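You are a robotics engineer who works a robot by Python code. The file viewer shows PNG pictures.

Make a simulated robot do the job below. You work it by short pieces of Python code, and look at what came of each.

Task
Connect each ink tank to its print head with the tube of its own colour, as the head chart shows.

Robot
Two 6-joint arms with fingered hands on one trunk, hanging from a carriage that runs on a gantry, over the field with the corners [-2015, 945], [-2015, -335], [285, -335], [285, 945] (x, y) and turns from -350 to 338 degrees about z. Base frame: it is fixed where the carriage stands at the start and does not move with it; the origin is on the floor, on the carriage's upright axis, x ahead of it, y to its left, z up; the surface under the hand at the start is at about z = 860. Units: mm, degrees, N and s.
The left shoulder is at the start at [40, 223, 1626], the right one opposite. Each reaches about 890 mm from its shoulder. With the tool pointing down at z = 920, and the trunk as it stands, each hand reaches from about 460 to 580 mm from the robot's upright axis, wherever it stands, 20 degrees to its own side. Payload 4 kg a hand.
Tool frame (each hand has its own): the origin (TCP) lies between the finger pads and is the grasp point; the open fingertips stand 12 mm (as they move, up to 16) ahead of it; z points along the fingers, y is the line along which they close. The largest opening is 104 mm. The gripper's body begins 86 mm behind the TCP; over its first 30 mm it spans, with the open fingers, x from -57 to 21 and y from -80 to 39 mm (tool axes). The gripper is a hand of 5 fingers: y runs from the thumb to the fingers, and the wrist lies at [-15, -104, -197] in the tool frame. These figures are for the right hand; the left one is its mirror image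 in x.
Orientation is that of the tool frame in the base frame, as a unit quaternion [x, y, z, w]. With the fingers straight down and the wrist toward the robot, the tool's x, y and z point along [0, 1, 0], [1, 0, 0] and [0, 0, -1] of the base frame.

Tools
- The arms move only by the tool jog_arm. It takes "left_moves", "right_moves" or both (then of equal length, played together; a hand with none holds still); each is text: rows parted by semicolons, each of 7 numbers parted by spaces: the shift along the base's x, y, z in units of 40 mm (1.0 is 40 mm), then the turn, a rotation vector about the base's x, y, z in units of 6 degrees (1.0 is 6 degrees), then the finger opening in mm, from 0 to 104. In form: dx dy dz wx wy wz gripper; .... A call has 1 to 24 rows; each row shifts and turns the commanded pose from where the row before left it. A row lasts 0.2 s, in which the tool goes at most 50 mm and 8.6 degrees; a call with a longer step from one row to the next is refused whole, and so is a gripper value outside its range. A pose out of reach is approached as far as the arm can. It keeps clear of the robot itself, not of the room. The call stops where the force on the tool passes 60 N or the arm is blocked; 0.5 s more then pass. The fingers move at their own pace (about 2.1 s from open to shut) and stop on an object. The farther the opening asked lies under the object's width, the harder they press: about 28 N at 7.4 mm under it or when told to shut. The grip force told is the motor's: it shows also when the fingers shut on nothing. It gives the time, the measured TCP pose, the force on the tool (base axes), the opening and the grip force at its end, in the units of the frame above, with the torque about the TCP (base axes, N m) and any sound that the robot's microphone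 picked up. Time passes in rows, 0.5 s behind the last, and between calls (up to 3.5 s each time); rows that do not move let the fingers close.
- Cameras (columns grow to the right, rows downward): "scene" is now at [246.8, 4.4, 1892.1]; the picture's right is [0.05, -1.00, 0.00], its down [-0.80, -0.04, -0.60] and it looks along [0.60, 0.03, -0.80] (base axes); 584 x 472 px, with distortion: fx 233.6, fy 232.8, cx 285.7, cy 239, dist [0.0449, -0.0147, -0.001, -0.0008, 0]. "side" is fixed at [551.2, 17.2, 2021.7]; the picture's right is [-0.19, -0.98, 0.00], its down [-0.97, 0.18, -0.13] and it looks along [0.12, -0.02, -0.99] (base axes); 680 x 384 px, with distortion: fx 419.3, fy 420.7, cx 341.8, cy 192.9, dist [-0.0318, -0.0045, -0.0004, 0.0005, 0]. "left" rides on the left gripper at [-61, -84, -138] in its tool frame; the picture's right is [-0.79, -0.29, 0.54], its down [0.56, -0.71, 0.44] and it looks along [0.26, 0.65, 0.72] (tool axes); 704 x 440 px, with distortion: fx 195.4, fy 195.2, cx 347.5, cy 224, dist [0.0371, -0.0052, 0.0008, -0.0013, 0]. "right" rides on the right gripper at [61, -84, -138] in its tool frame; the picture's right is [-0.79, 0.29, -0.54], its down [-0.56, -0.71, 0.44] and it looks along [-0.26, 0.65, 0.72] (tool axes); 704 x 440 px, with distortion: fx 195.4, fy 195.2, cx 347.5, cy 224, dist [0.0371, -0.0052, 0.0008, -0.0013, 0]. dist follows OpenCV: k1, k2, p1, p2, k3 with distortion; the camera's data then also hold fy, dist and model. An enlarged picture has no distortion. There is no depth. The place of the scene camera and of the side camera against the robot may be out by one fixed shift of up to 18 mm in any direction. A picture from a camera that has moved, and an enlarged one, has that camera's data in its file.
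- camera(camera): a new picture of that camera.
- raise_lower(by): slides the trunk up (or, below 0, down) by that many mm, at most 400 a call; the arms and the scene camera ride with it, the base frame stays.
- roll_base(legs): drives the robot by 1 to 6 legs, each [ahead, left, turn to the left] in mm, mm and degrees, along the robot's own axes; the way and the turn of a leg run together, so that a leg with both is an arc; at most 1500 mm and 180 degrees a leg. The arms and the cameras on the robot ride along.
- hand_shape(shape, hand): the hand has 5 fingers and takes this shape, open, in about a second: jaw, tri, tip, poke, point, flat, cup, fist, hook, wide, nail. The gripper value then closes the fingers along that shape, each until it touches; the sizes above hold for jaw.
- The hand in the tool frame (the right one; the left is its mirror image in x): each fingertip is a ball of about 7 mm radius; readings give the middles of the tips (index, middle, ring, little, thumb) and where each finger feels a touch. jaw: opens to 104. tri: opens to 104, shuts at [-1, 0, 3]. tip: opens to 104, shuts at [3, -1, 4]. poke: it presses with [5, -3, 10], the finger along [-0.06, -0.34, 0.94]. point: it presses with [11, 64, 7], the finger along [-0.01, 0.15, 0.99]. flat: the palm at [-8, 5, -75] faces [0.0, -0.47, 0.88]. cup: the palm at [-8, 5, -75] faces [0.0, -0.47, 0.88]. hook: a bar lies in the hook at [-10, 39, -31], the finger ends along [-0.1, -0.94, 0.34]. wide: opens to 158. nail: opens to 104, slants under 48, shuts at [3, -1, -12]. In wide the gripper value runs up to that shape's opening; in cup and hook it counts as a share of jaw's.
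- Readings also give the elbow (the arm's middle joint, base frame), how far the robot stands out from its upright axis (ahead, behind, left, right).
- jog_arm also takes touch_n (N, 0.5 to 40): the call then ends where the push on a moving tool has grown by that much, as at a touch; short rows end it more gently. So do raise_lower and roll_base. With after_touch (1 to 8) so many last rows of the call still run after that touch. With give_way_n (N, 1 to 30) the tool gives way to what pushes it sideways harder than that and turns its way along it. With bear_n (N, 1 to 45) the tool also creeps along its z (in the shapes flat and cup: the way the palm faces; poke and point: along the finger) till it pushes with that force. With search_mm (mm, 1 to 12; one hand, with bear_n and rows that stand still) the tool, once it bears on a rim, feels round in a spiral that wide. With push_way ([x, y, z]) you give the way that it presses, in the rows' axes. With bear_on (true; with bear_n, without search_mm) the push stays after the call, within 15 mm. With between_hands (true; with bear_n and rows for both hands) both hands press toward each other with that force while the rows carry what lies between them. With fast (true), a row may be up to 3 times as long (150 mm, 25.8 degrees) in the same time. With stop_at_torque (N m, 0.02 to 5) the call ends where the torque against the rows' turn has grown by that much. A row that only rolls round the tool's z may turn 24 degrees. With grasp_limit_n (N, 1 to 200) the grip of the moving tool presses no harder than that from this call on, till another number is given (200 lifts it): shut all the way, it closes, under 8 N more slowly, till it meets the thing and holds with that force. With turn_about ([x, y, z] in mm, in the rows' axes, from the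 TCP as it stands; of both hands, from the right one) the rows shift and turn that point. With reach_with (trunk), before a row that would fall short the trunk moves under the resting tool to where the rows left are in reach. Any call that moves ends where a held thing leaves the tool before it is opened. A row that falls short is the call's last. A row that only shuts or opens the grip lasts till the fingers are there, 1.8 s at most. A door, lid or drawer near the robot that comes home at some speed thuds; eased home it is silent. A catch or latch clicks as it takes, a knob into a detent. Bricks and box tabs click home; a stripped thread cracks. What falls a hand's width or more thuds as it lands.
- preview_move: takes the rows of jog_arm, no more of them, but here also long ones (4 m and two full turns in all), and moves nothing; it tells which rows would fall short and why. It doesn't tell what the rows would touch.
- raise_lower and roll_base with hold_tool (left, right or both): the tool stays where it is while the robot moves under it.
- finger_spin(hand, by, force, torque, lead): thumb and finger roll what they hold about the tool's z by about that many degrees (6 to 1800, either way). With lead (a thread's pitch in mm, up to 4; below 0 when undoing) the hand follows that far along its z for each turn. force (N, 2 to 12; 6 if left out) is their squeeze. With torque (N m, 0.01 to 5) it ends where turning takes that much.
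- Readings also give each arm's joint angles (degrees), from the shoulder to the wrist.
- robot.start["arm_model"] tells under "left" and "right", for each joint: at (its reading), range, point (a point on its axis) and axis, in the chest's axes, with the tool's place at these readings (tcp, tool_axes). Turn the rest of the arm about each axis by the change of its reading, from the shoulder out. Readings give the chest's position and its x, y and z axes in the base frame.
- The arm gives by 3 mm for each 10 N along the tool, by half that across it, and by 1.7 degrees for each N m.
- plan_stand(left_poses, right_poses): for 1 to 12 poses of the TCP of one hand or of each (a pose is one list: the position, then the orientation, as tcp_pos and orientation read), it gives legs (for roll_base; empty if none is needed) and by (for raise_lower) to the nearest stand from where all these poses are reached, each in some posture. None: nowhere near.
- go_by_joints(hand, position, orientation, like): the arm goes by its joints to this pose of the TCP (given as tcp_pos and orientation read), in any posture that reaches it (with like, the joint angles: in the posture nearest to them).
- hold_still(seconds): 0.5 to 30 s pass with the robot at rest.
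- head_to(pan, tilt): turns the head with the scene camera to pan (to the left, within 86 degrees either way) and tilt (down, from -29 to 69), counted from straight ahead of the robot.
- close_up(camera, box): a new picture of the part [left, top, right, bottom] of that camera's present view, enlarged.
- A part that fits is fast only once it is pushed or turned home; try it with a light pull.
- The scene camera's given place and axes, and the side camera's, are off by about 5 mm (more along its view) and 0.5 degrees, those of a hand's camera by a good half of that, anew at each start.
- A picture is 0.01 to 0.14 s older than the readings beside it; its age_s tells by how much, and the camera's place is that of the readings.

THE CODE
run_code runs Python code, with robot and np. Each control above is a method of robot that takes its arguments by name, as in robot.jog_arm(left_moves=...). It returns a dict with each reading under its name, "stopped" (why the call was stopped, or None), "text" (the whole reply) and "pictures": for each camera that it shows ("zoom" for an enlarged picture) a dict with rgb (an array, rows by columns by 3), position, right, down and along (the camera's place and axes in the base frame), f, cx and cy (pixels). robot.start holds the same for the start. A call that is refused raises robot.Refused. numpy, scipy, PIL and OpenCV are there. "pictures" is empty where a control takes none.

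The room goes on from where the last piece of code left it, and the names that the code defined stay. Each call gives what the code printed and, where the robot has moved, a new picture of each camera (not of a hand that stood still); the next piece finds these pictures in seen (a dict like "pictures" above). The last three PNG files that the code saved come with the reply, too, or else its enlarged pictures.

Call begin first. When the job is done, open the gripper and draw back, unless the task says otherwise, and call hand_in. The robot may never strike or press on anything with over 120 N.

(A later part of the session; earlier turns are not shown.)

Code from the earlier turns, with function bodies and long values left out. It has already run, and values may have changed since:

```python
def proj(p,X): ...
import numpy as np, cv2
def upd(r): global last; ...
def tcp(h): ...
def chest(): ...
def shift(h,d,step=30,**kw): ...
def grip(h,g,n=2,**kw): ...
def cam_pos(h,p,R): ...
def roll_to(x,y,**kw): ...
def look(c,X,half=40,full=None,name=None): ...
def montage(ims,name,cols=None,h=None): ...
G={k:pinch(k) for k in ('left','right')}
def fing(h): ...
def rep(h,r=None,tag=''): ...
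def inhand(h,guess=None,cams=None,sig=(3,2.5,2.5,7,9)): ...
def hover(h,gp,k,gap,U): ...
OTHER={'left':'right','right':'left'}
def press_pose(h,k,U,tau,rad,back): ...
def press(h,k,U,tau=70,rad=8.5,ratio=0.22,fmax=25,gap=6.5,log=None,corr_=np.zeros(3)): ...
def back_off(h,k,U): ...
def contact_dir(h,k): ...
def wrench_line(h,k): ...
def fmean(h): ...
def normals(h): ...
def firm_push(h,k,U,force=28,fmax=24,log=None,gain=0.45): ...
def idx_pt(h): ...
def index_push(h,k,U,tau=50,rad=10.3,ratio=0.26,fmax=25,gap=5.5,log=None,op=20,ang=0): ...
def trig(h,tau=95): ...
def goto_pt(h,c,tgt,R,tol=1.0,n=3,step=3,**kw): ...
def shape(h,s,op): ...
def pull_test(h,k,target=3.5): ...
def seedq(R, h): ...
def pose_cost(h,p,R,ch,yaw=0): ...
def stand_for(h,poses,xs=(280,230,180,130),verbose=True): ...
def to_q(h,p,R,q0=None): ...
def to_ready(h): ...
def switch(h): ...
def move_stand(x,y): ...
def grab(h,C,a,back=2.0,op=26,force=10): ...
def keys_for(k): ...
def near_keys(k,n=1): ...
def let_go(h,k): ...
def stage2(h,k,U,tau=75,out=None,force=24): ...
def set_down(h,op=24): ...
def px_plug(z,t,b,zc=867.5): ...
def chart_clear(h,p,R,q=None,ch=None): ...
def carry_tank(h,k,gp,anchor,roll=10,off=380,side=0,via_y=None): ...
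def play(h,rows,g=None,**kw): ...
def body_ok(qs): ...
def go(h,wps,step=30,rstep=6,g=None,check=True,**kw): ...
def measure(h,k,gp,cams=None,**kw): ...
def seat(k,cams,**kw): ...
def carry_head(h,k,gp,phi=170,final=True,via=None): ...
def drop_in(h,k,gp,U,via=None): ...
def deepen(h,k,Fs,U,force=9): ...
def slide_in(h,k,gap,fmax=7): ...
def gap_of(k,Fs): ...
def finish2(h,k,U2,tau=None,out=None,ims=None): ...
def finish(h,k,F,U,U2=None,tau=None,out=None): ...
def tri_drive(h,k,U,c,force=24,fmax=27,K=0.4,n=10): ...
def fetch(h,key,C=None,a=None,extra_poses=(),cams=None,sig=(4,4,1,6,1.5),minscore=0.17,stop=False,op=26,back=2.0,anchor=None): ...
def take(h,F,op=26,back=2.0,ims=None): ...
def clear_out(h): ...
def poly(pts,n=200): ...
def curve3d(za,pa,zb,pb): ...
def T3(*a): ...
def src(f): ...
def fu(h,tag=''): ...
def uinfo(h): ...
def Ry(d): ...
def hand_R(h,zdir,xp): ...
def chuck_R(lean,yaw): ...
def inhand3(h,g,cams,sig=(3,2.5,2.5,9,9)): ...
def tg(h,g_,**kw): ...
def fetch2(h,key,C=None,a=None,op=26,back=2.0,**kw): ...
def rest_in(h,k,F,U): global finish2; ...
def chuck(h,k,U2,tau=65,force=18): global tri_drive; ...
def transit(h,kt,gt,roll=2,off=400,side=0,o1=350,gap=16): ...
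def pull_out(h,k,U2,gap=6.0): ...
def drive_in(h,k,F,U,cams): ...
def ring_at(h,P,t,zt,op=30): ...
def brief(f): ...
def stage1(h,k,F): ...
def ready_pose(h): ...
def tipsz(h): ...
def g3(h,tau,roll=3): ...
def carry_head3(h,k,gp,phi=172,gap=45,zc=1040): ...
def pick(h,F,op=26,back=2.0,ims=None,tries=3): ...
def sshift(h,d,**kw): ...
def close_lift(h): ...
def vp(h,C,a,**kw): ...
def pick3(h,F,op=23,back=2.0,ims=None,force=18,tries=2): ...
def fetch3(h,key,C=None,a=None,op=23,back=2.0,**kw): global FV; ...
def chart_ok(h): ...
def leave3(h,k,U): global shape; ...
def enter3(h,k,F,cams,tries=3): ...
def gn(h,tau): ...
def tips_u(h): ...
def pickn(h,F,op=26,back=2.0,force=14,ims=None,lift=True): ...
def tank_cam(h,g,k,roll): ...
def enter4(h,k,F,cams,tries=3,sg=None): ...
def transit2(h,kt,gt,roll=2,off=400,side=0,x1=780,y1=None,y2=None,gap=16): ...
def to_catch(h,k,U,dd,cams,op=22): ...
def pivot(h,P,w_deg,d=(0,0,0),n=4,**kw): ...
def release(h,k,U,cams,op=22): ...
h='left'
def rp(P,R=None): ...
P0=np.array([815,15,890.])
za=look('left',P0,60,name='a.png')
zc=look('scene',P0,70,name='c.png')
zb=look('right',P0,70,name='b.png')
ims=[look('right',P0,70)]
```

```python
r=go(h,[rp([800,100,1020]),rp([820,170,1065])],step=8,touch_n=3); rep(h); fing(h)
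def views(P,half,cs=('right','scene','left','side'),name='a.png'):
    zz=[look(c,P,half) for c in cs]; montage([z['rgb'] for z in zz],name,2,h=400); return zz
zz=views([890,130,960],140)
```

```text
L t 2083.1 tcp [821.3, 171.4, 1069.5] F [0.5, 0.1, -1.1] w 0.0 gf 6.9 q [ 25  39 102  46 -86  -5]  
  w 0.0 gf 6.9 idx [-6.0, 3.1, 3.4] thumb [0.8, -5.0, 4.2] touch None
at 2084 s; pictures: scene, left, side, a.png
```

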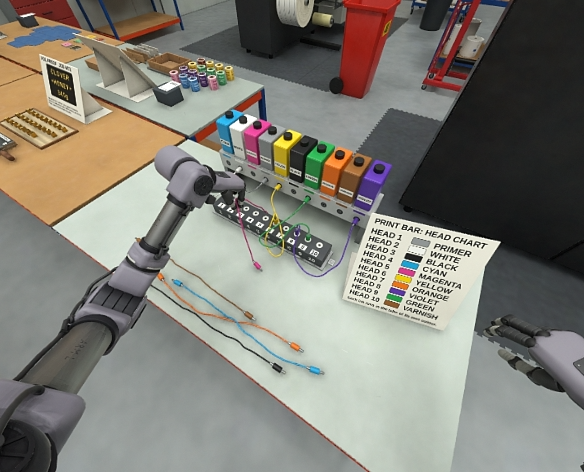

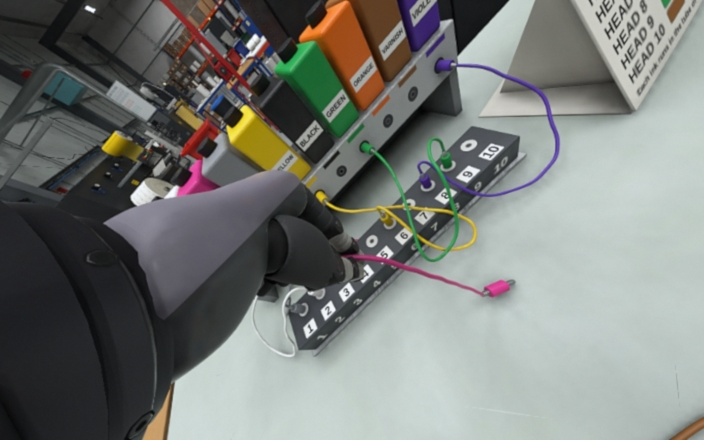

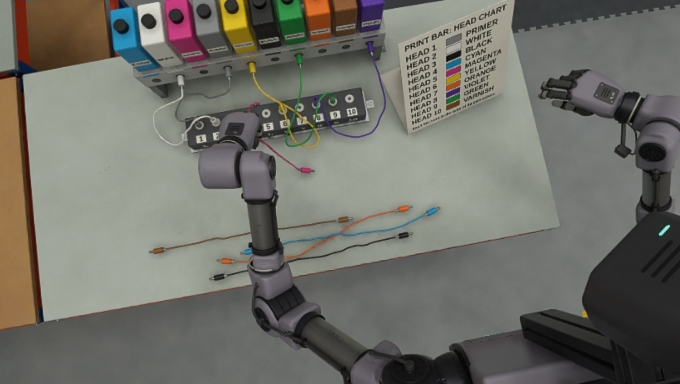

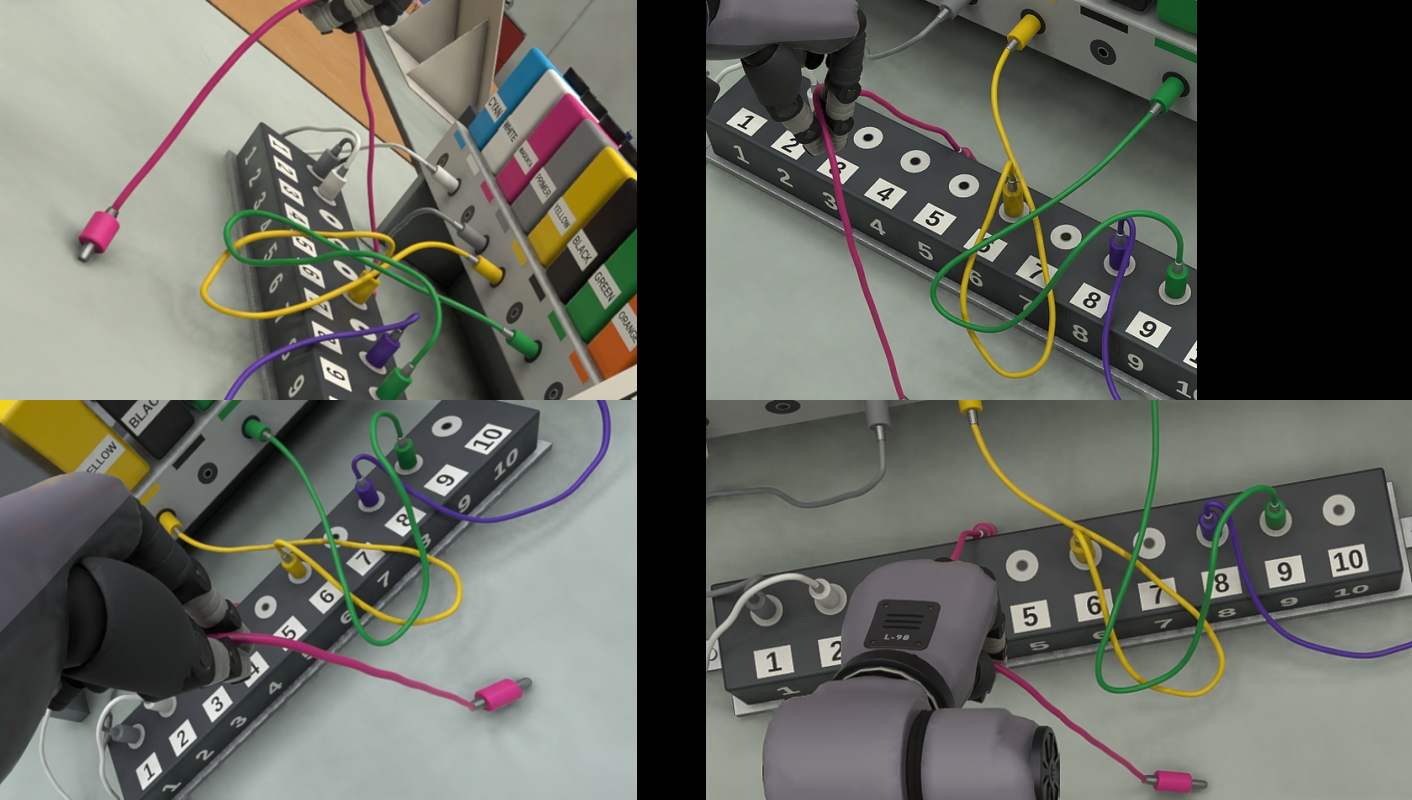

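```python
r=go(h,[rp([790,215,1095]),rp([745,225,1095])],step=5,touch_n=2.5); rep(h); fing(h)
zz=views([860,170,960],150)
```

```text
L t 2089.5 tcp [746.0, 223.8, 1097.2] F [0.7, 0.1, -0.1] w 0.0 gf 6.4 q [ -9  88 112  78 -46  12]  
  w 0.0 gf 6.4 idx [-6.0, 3.1, 3.4] thumb [0.8, -5.0, 4.2] touch None
at 2091 s; pictures: scene, left, side, a.png
```

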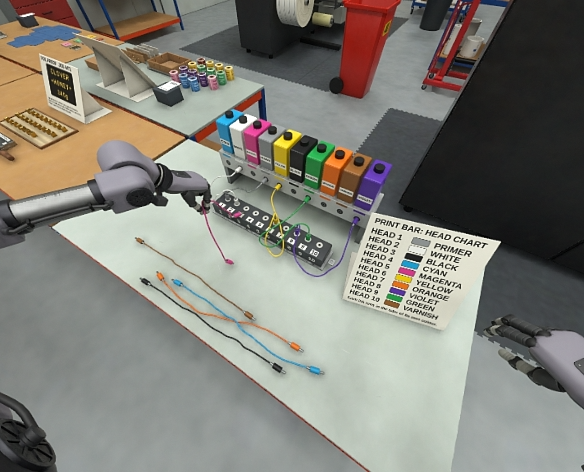

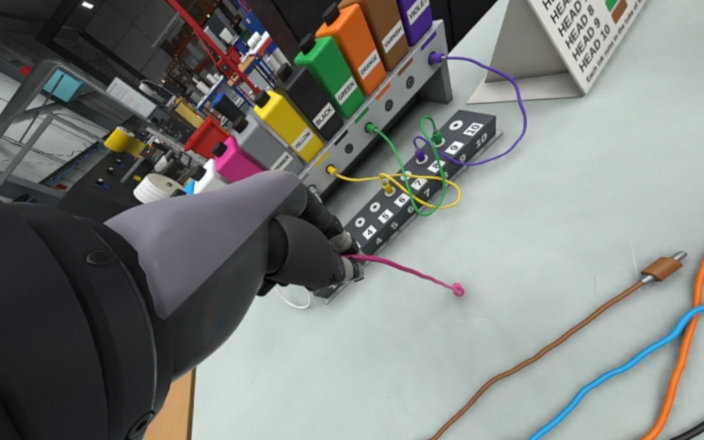

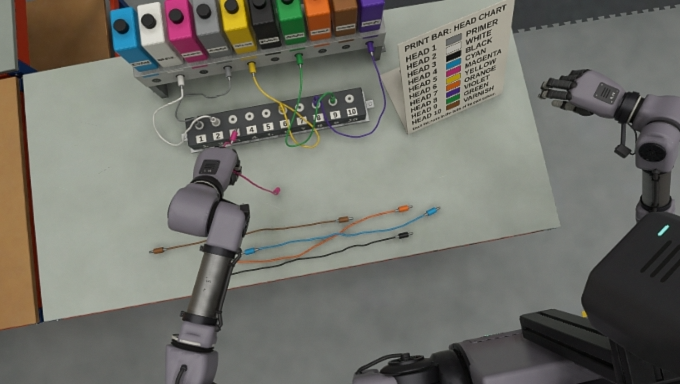

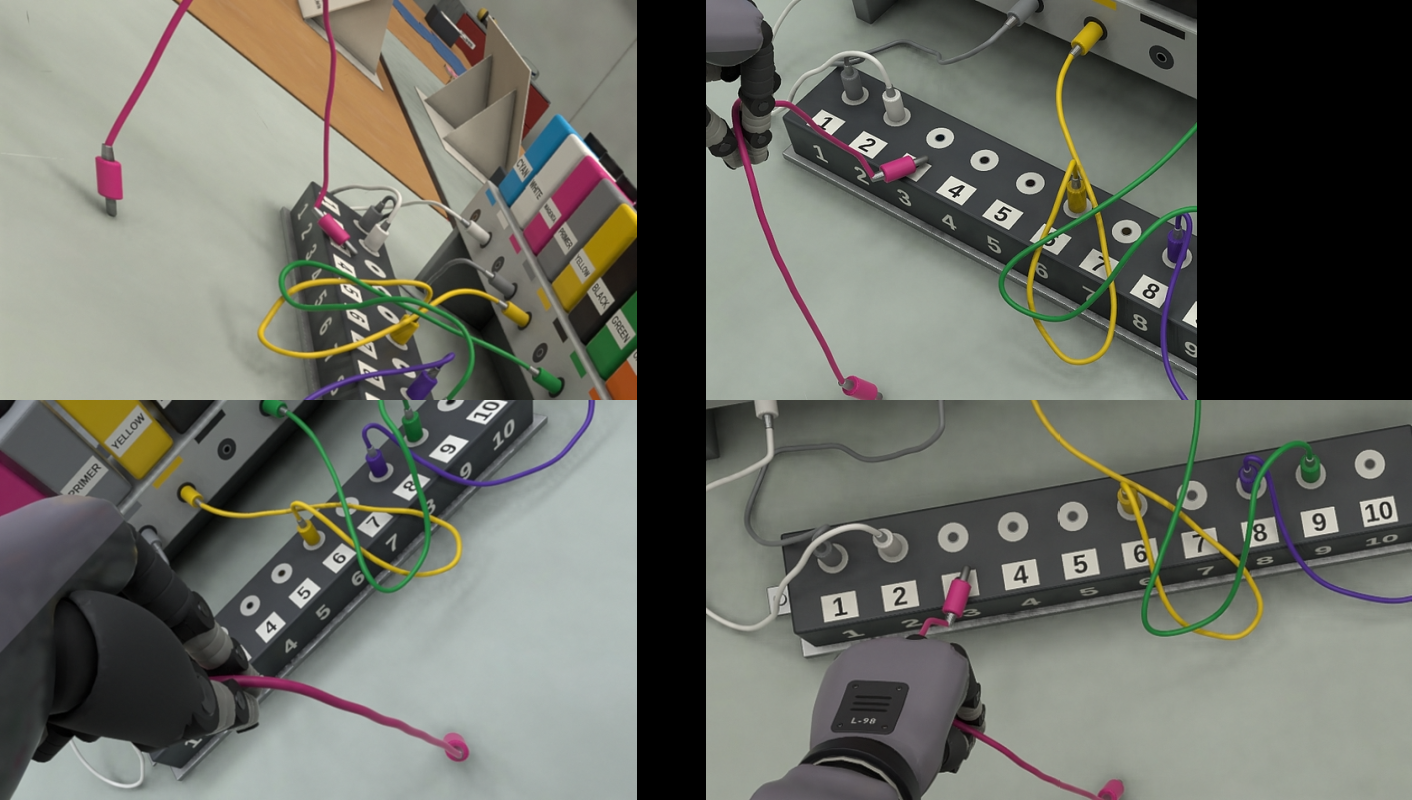

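```python
roll_to(230,-30,hold_tool='left'); rep(h)
r=go(h,[rp([715,300,1062]),rp([690,365,1015])],step=7,touch_n=3); rep(h)
zz=views([790,260,920],170)
```

```text
rolled [261.9, -268.7, 1346.6] [257.7, -266.5, -0.2] None ['cut short: leg 1']
 L t 2091.2 tcp [746.0, 224.2, 1097.3] F [0.5, 0.5, -0.7] w 0.0 gf 5.8 q [ -9  88 112  78 -46  12]  ['cut short: leg 1']
[[-11.  91. 112.  80. -43.  11.]
 [-18.  98. 110.  86. -34.  10.]
 [-10.  85. 108.  81. -46.   4.]
 [-23.  99. 103. 103. -29.  -9.]
 [  7.  67. 100.  76. -67.  -8.]
 [ -2.  74.  99.  78. -56.  -6.]
 [-14.  85.  96.  90. -41. -11.]
 [ -5.  76.  92.  87. -52. -16.]
 [-25.  95.  85. 121. -34. -35.]]
Traceback (most recent call last):
  File "code243", line 2, in <module>
    r=go(h,[rp([715,300,1062]),rp([690,365,1015])],step=7,touch_n=3); rep(h)
RuntimeError: path not reachable e=72.3
at 2091 s; pictures: scene, side
```

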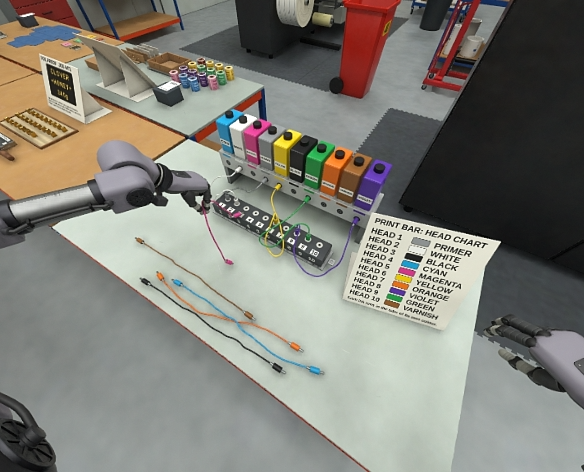

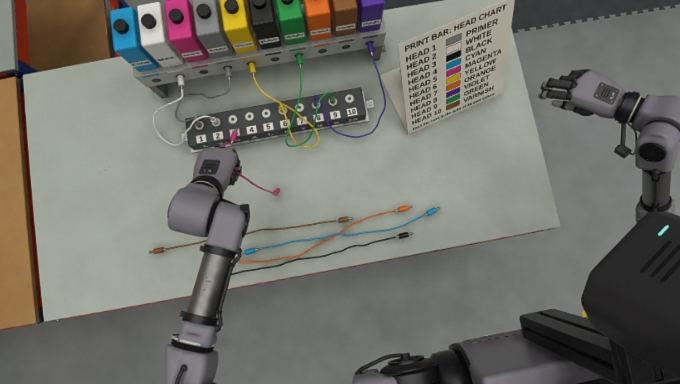

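```python
def stepdrag(h,d_arm,d_base):
    r=shift(h,d_arm,step=8); cp,_=chest(); roll_to(cp[0]+d_base[0],cp[1]+d_base[1]); rep(h)
stepdrag(h,[12,-12,-25],(-42,80))
stepdrag(h,[15,-25,-50],(-40,95))
zz=views([770,300,920],170)
```

```text
rolled [218.5, -190.1, 1344.7] [223.2, -188.4, -0.1] None []
 L t 2094.0 tcp [714.7, 292.2, 1071.3] F [0.1, -0.2, 0.5] w 0.0 gf 6.2 q [  5  66 111  66 -66   6]  
rolled [177.1, -93.4, 1344.4] [176.4, -92.6, -0.3] None []
 L t 2097.7 tcp [690.5, 362.7, 1021.7] F [0.7, 0.0, -1.3] w 0.0 gf 6.0 q [  9  50 108  54 -73   0]
at 2098 s; pictures: scene, right, left, side, a.png
```

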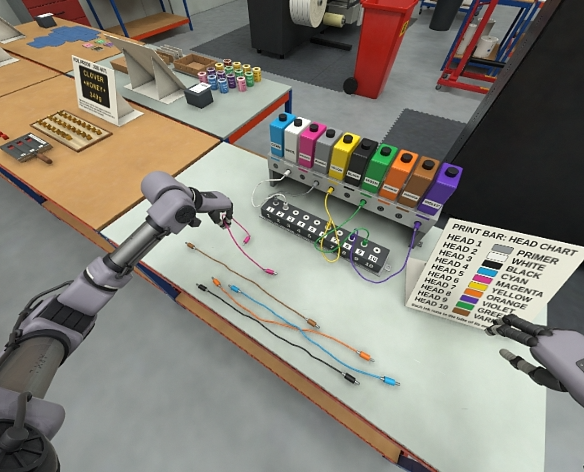

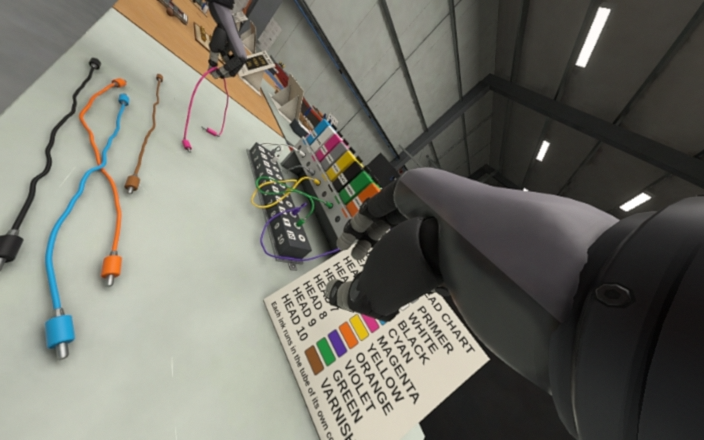

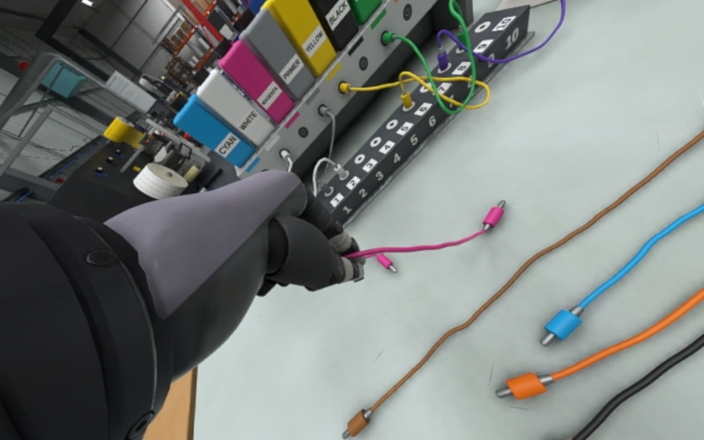

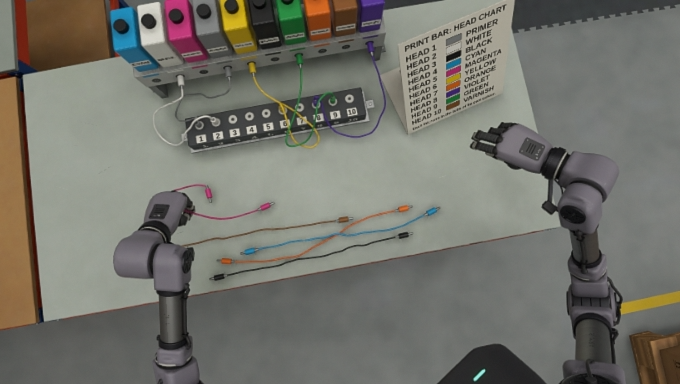

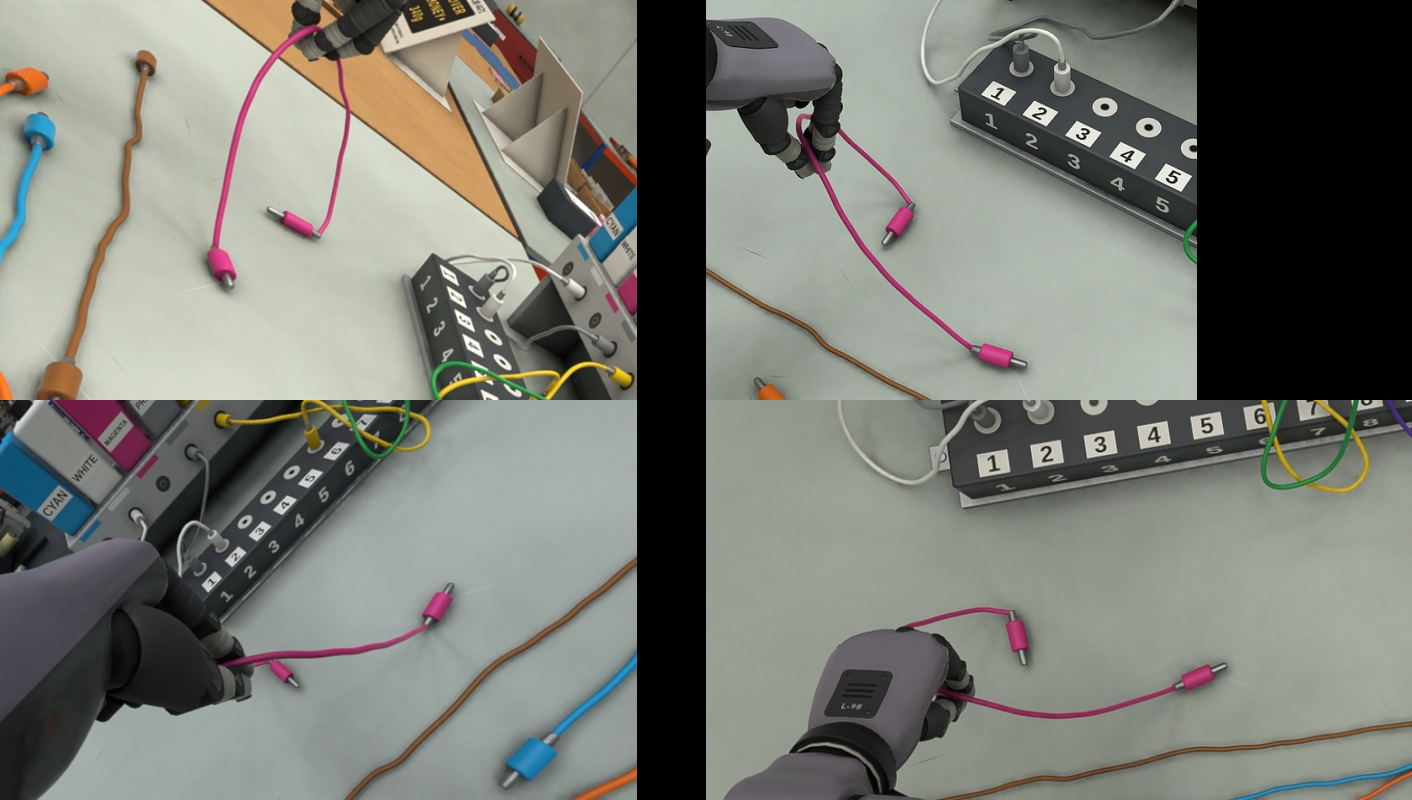

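```python
stepdrag(h,[5,-25,-45],(25,115))
stepdrag(h,[0,-30,-50],(35,120))
stepdrag(h,[0,-20,-42],(20,105))
zz=views([770,470,880],170)
```

```text
rolled [201.6, 18.9, 1345.7] [203.0, 22.3, -0.2] None []
 L t 2101.0 tcp [718.9, 452.0, 977.9] F [-0.7, 1.3, -0.7] w 0.0 gf 6.2 q [  9  40 106  45 -74  -3]  
rolled [236.9, 139.8, 1345.0] [236.2, 140.4, -0.0] None []
 L t 2104.9 tcp [752.5, 539.0, 928.9] F [0.2, 0.1, 0.8] w 0.0 gf 6.1 q [  8  31 103  37 -72  -7]  
rolled [257.7, 243.9, 1344.6] [258.1, 247.3, 0.1] None []
 L t 2108.5 tcp [772.3, 625.3, 885.7] F [0.6, 0.2, -0.1] w 0.0 gf 6.1 q [  7  25  99  32 -68 -11]
at 2109 s; pictures: scene, right, left, side, a.png
```

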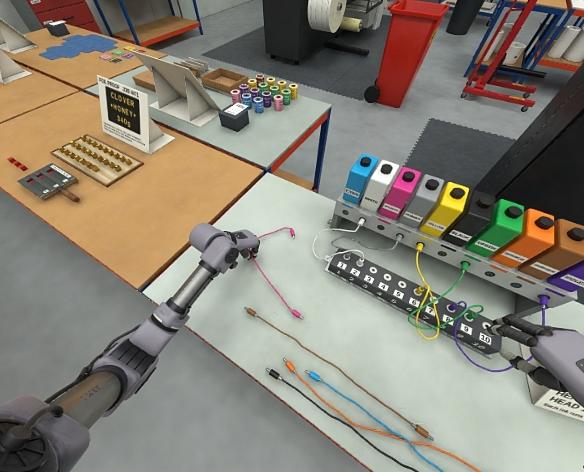

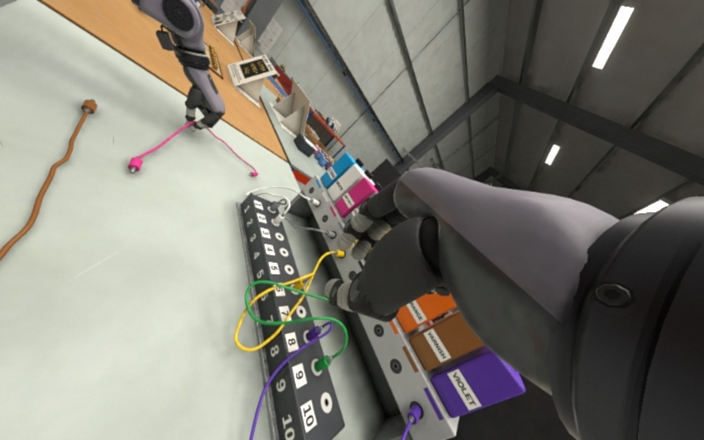

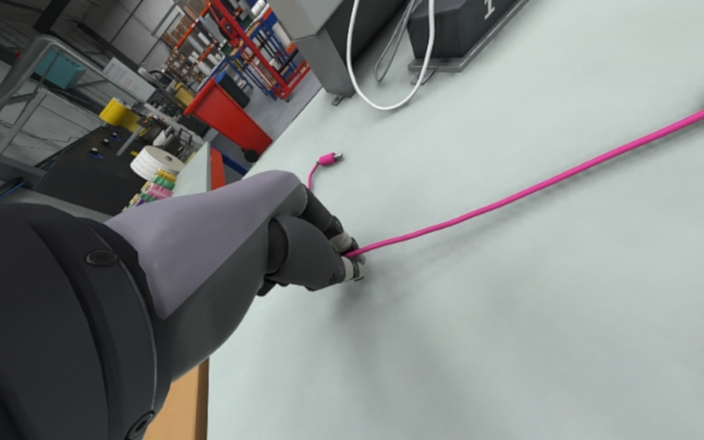

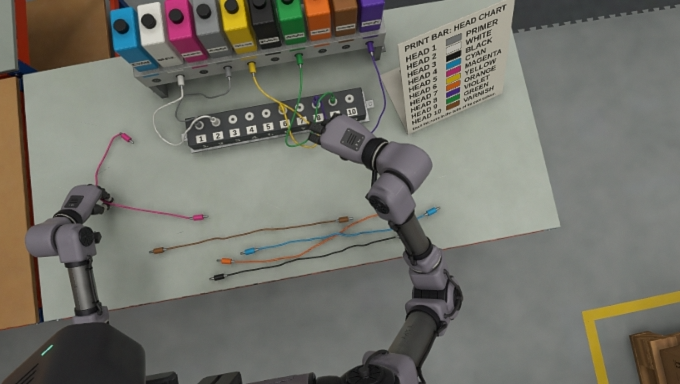

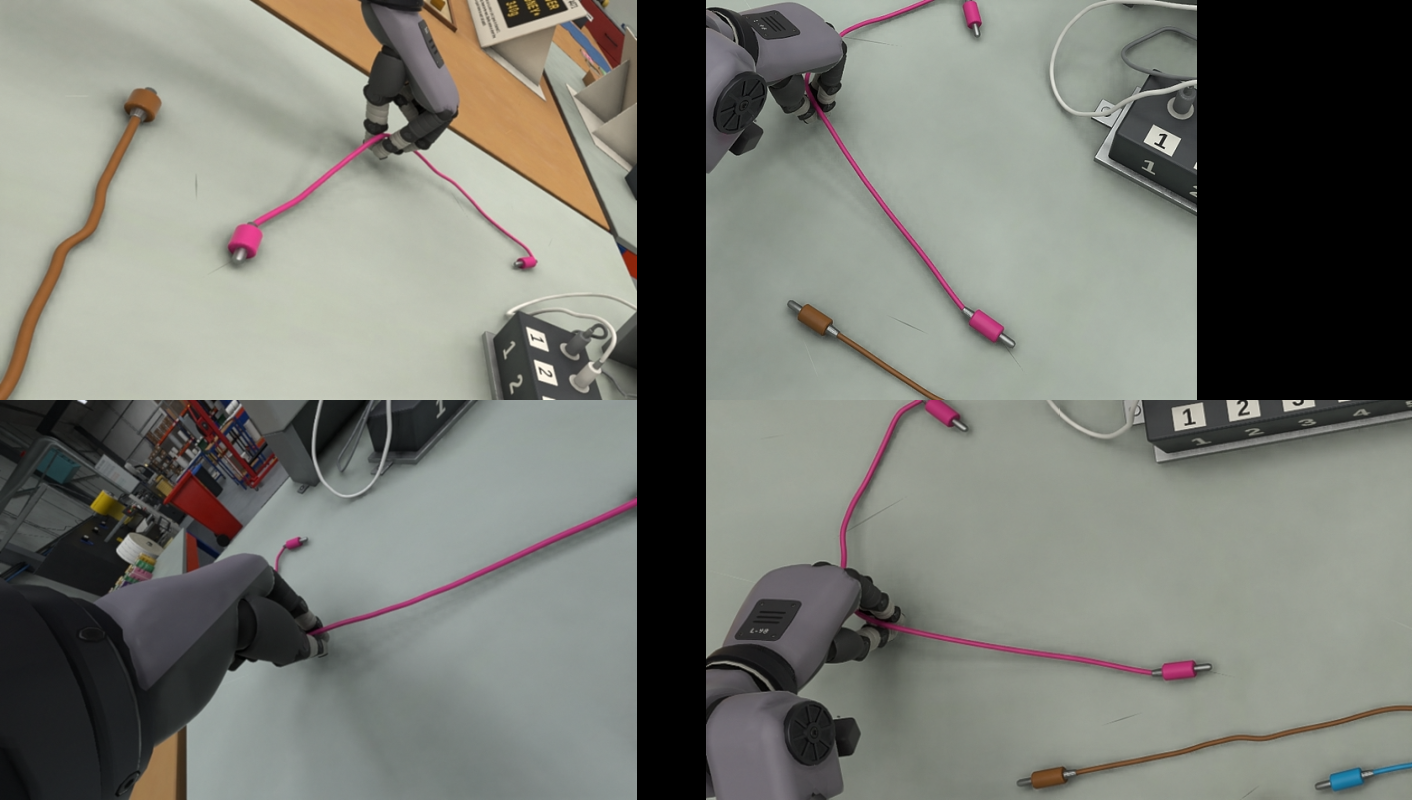

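```python
shift(h,[0,0,-10],step=4,touch_n=3)
grip(h,45,5); shift(h,[0,0,60],step=8); shift(h,[0,-60,120],step=20); rep(h)
z=look('side',[780,480,865],190,name='b.png')
to_ready(h); shape(h,'nail',26)
```

```text
L t 2116.8 tcp [771.7, 565.5, 1055.8] F [0.0, -0.1, 0.6] w 44.0 gf 0.1 q [ 19  21 120  29 -99   1]  
obs L t 2118.9 tcp [768.6, 478.0, 1084.9] F [0.7, 0.0, -0.6] w 44.0 gf 0.1 q [ 14  23 126  43 -89  50]
at 2122 s; pictures: scene, left, side, b.png
```

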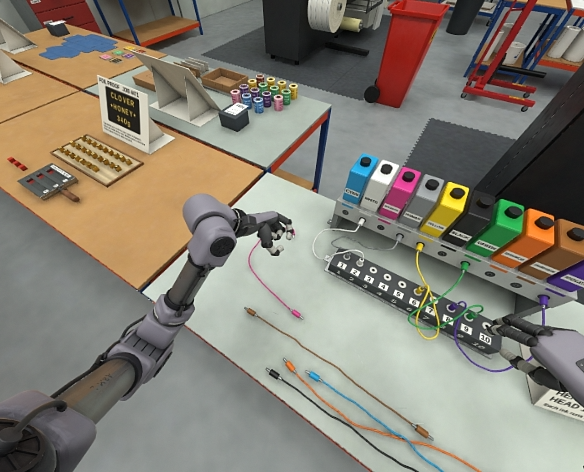

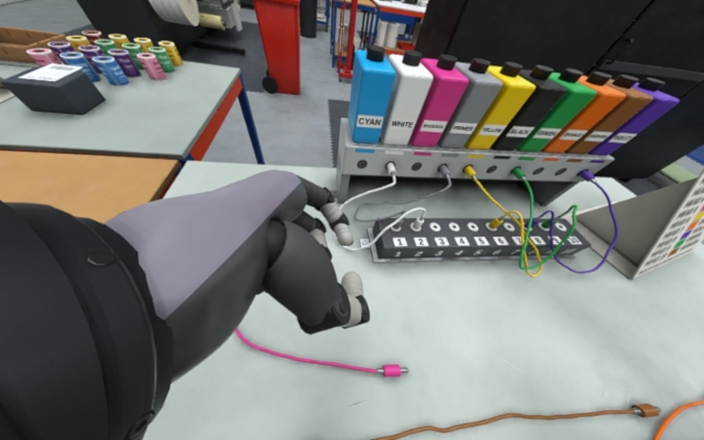

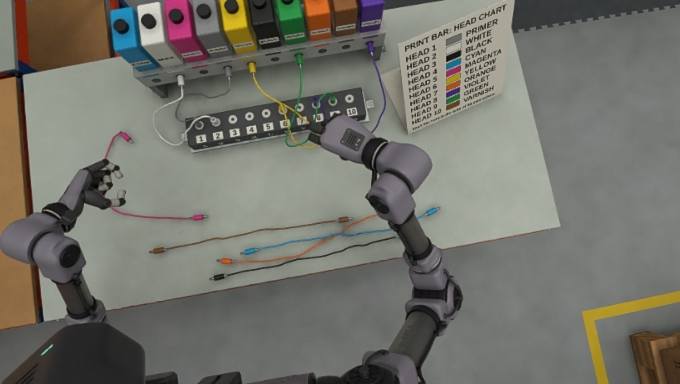

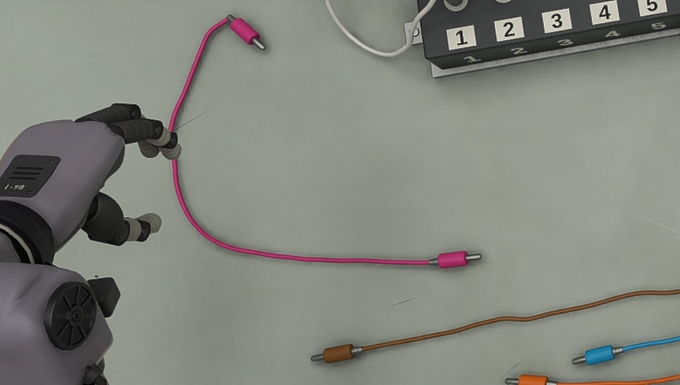

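```python
C,a=px_plug(z,(482,257),(430,263)); print(C,a)
FV=None
FV=fetch(h,'magentaR',C=C,a=a,stop=True,op=26)[0]
print(FV['C'],FV['a'],FV['score'])
assert min(FV['score'])>0.17 and abs(FV['C'][2]-867.5)<2.5
gp,ims=pickn(h,FV,ims=FV['ims'],force=22); fing(h)
```

```text
[692.34 393.   867.5 ] [-0.07 -1.    0.  ]
stand 1.3 180 133 [[4, 13, 98, 32, -64, 19], [5, 26, 108, 41, -71, 28], [10, 32, 117, 45, -80, 37]]
rolled [178.7, 133.7, 1344.3] [181.3, 136.3, 0.2] None []
plug [693.06 393.52 866.61] dir -93.5 pitch 0.1 score [0.58, 0.61] off [-0.08 -0.05]
STOPPED after view
[693.06 393.52 866.61] [-0.06 -1.    0.  ] [0.58, 0.61]
down L t 2132.1 tcp [694.7, 393.5, 856.1] F [-0.3, 0.1, 0.5] w 26.1 gf 0.2 q [  4  13  98  32 -64  19] touch row 10 
  pinch-C [1.08 0.96 2.44]
  w 26.1 gf 0.2 idx [-8.2, 18.6, -11.5] thumb [-1.2, -21.2, -12.6] touch None 
  tips z idx 868.0 mid 892.0 th 868.7 F [0.4, -1.5, 3.1] touch [True, True, False, False, True] w 26.1 gf 0.2
  tips z idx 868.0 mid 898.6 th 868.9 F [0.7, -0.4, 2.8] touch [True, False, False, False, True] w 10.1 gf 5.5
  w 8.4 gf 10.0 idx [-7.4, 9.3, -11.3] thumb [0.8, -14.6, -13.4] touch [[-4.7, 5.9, -11.8], [-0.7, -9.8, -13.6]] []
inhand dC(a,lat,u) [ 2.07 -1.31 -3.5 ] yaw,pitch [-6.55  7.49] score [0.51, 0.5] off [ 0.26 -1.12]
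  plug beyond tips 3.1
  w 8.4 gf 10.0 idx [-7.4, 9.3, -11.3] thumb [0.8, -14.6, -13.4] touch [[-4.7, 5.9, -11.8], [-0.7, -9.8, -13.6]] []
at 2137 s; pictures: scene, right, left, side, a.png
```

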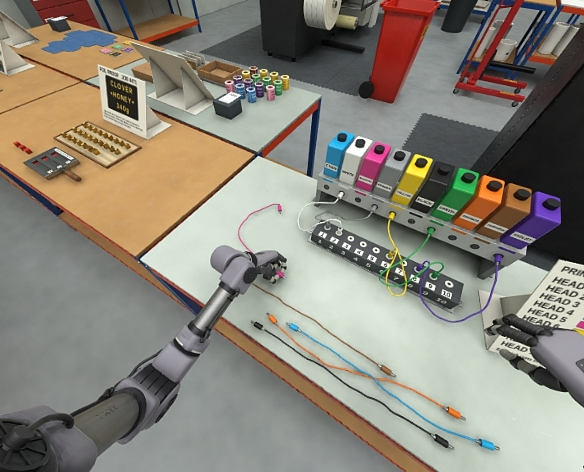

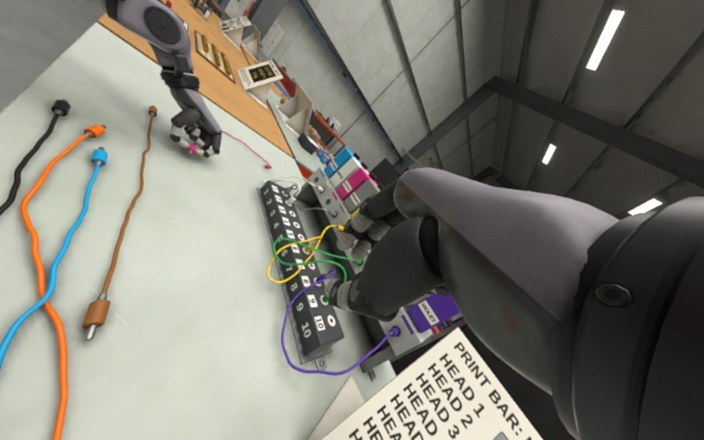

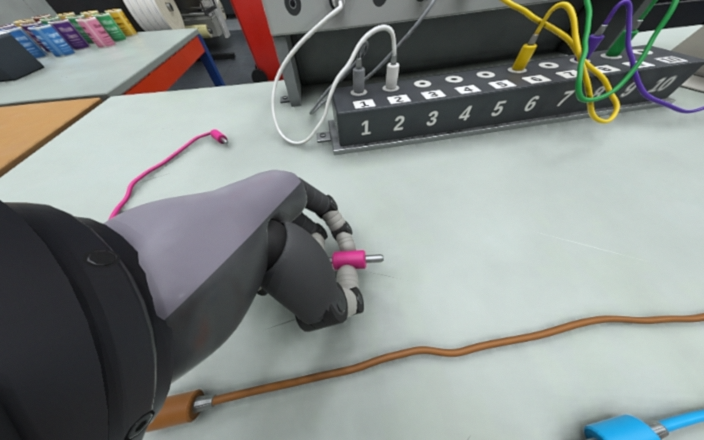

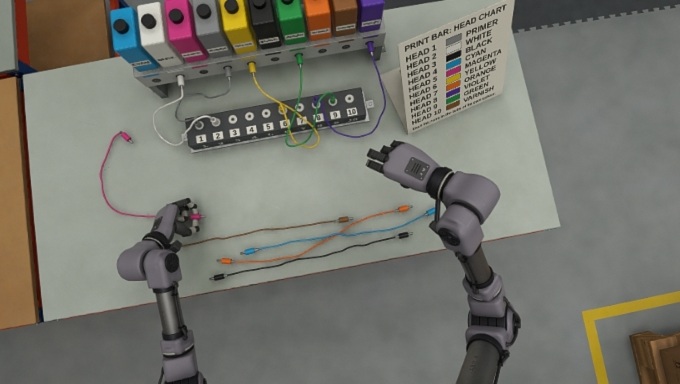

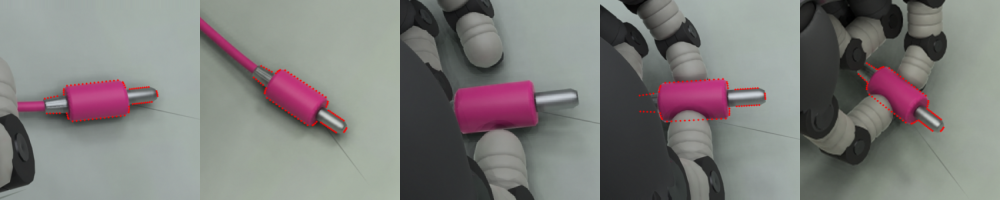

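```python
upd(robot.hold_still(seconds=4)); fing(h)
Fi=inhand(h,guess=gp); print(Fi['g'],'beyond',-(Fi['g'][0]-tips_u(h))@G[h][2])
F2=inhand3(h,gp,[h,'right','scene'],sig=(2,2,2,4,5)); print('beyond',-(F2['g'][0]-tips_u(h))@G[h][2])
montage(Fi['ims']+F2['ims'],'a.png',5,h=260)
```

```text
w 8.4 gf 9.8 idx [-7.4, 9.3, -11.3] thumb [0.8, -14.6, -13.4] touch [[-5.4, 5.0, -11.9], [-1.1, -9.0, -13.9]] []
inhand dC(a,lat,u) [ 2.1  -1.38 -3.46] yaw,pitch [-6.43  7.8 ] score [0.52, 0.49] off [ 0.25 -1.11]
(array([-3.55, -2.52, -8.71]), array([-0.87, -0.32,  0.37]), array([-0.38, -0.03, -0.92])) beyond 3.0384062888753367
inhand3 [array([-3.69, -2.67, -9.06]), array([-0.87, -0.32,  0.37]), array([-0.38, -0.03, -0.92])] [0.51, 0.47, 0.48] [ 0.79 -1.06  0.39 -1.03]
beyond 2.6560137198894282
at 2141 s; pictures: scene, side, a.png
```

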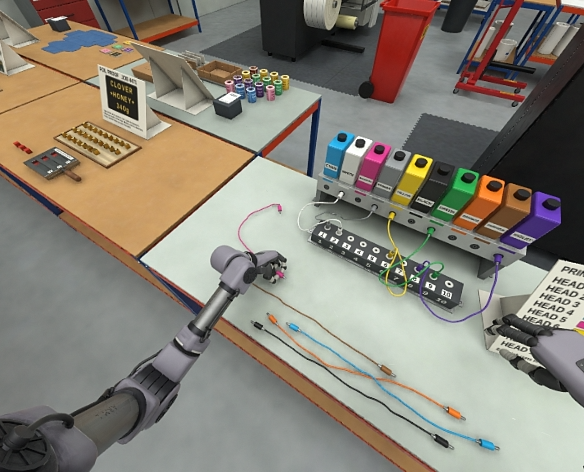

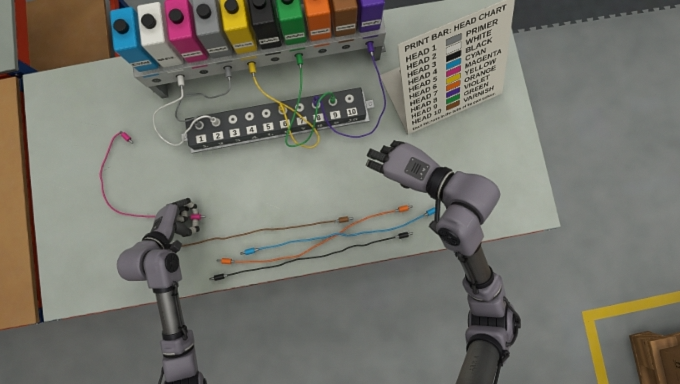

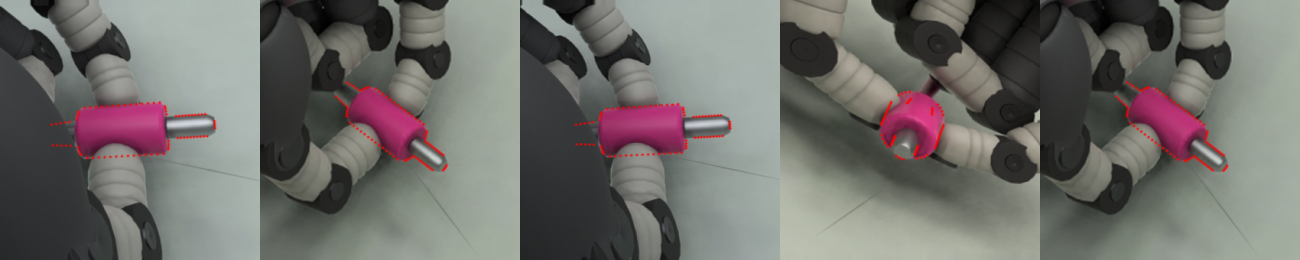

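```python
gp=F2['g']; k='H4'; cams=[h,OTHER[h]]
U=carry_head3(h,k,gp,phi=172,gap=40)
r=go(h,[hover(h,gp,k,20,U)],step=3,touch_n=2); rep(h,tag='hover'); fing(h)
F=measure(h,k,gp,cams=cams,sig=(2,1.2,1.0,1.5,8))
montage(F['ims'],'a.png',3,h=360)
```

```text
stand 0.8 280 -17 [[14, 10, 85, 76, -36, -127], [34, 3, 78, 31, -81, -74], [8, 11, 111, 55, -43, -98]]
rolled [283.0, -16.7, 1343.8] [281.8, -13.5, 0.1] None []
  tips z idx 1029.7 mid 1063.2 th 1029.4 F [0.6, -0.4, 0.3] touch [True, False, False, False, True] w 8.4 gf 9.5
above L t 2155.5 tcp [942.4, 201.0, 984.9] F [0.1, -0.5, -1.1] w 8.3 gf 9.7 q [  13    9   95   65  -39 -114]  
  tips z idx 985.6 mid 1014.8 th 985.3 F [0.1, -0.5, -1.1] touch [True, False, False, False, True] w 8.3 gf 9.7
hover L t 2157.4 tcp [945.0, 202.6, 959.2] F [0.4, -0.6, 0.9] w 8.4 gf 10.1 q [  13   10   91   70  -38 -119]  
  w 8.4 gf 10.1 idx [-7.4, 9.3, -11.3] thumb [-0.1, -13.9, -13.4] touch [[-5.0, 4.7, -12.8], [-2.0, -9.8, -13.5]] []
[('left', [0.4, 2.1, -0.5], ['H4', 'H3', 'H5']), ('right', [1.3, -1.0, -0.7], ['H4', 'H3', 'H5'])]
meas lat [-4.27 -2.39  0.  ] gap 17.9 axis [-0.12 -0.05 -0.99] ang 7.4 score [0.49, 0.17] | inhand [ 0.61  1.41 -0.08] [-4.79 14.7 ]
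at 2157 s; pictures: scene, right, left, side, a.png
```

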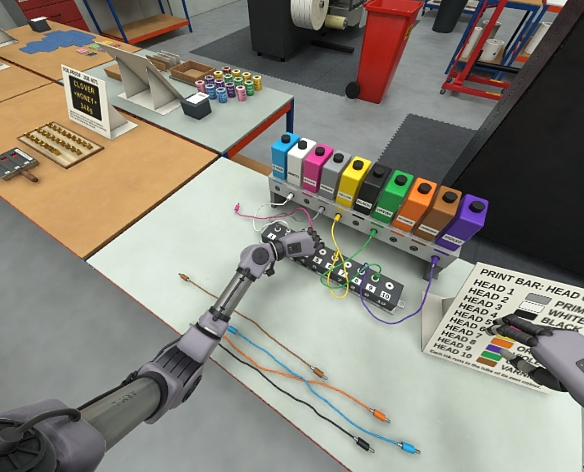

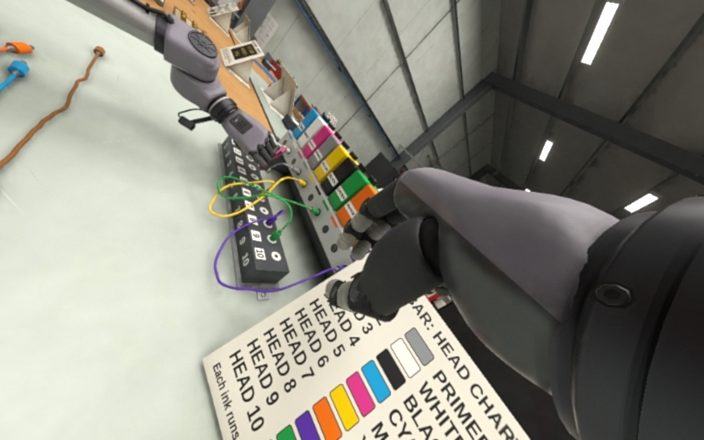

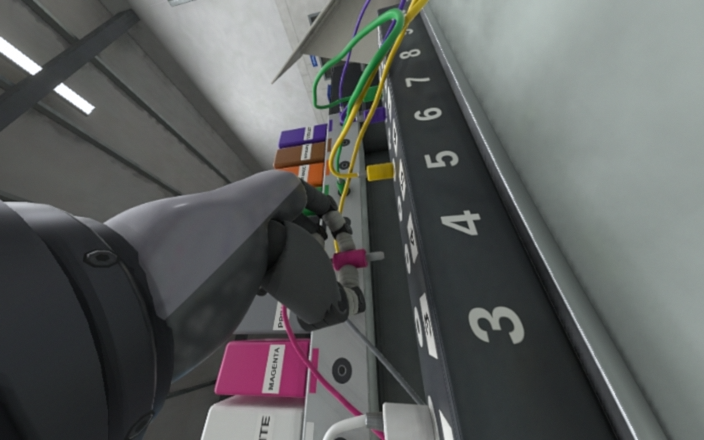

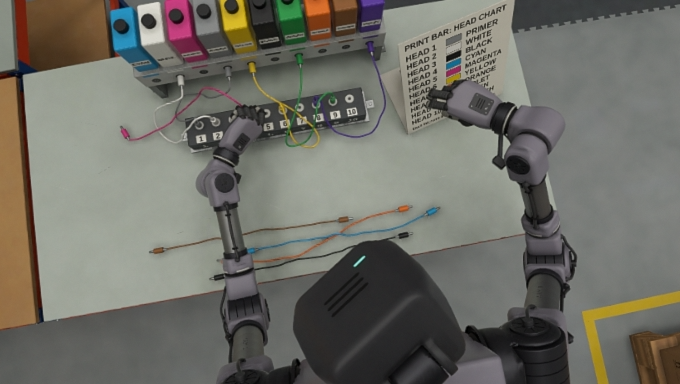

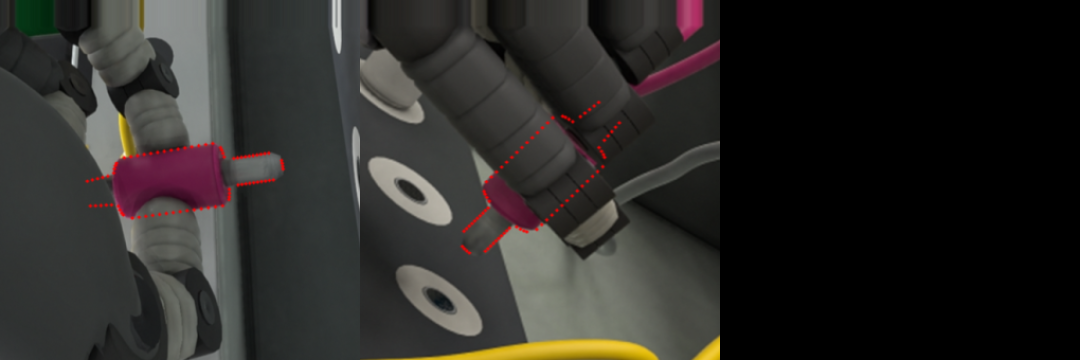

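```python
tg(h,0,grasp_limit_n=22)
F,dd=enter4(h,k,F,cams); print(dd); fing(h); print(cam_pos(h,*tcp(h)))
```

```text
[('left', [0.0, 0.0, 0.0], []), ('right', [1.3, -1.0, -0.6], ['H4', 'H3', 'H5'])]
meas lat [-0.27  0.02  0.  ] gap 8.9 axis [ 0.02  0.02 -1.  ] ang 1.7 score [0.44, 0.1] | inhand [ 2.37 -1.09 -0.43] [-5.69 13.1 ]
[('left', [0.0, 0.0, 0.0], []), ('right', [1.3, -1.0, -0.7], ['H4', 'H3', 'H5'])]
meas lat [0.06 0.49 0.  ] gap 5.6 axis [-0. -0. -1.] ang 0.0 score [0.46, 0.12] | inhand [ 3.62 -0.58 -1.06] [-5.66 13.1 ]
entry 4.4 L t 2163.7 tcp [945.0, 204.0, 940.8] F [-0.3, -1.0, 0.9] w 7.1 gf 9.9 q [  13   11   85   84  -34 -136] touch row 13 
[('left', [0.0, 0.0, 0.0], []), ('right', [1.2, -1.0, -0.6], ['H4', 'H5'])]
meas lat [-2.28 -0.93  0.  ] gap -3.0 axis [-0.13 -0.01 -0.99] ang 7.4 score [0.3, 0.13] | inhand [ 2.88  0.33 -2.39] [-6.04 20.34]
3.70181381220317
  w 7.1 gf 9.9 idx [-6.2, 7.3, -10.9] thumb [-0.8, -13.4, -13.2] touch [[-5.8, 3.8, -11.4], [-1.7, -8.5, -12.8]] []
[785.72 255.64 898.56]
at 2164 s; pictures: scene, left, side, a.png
```

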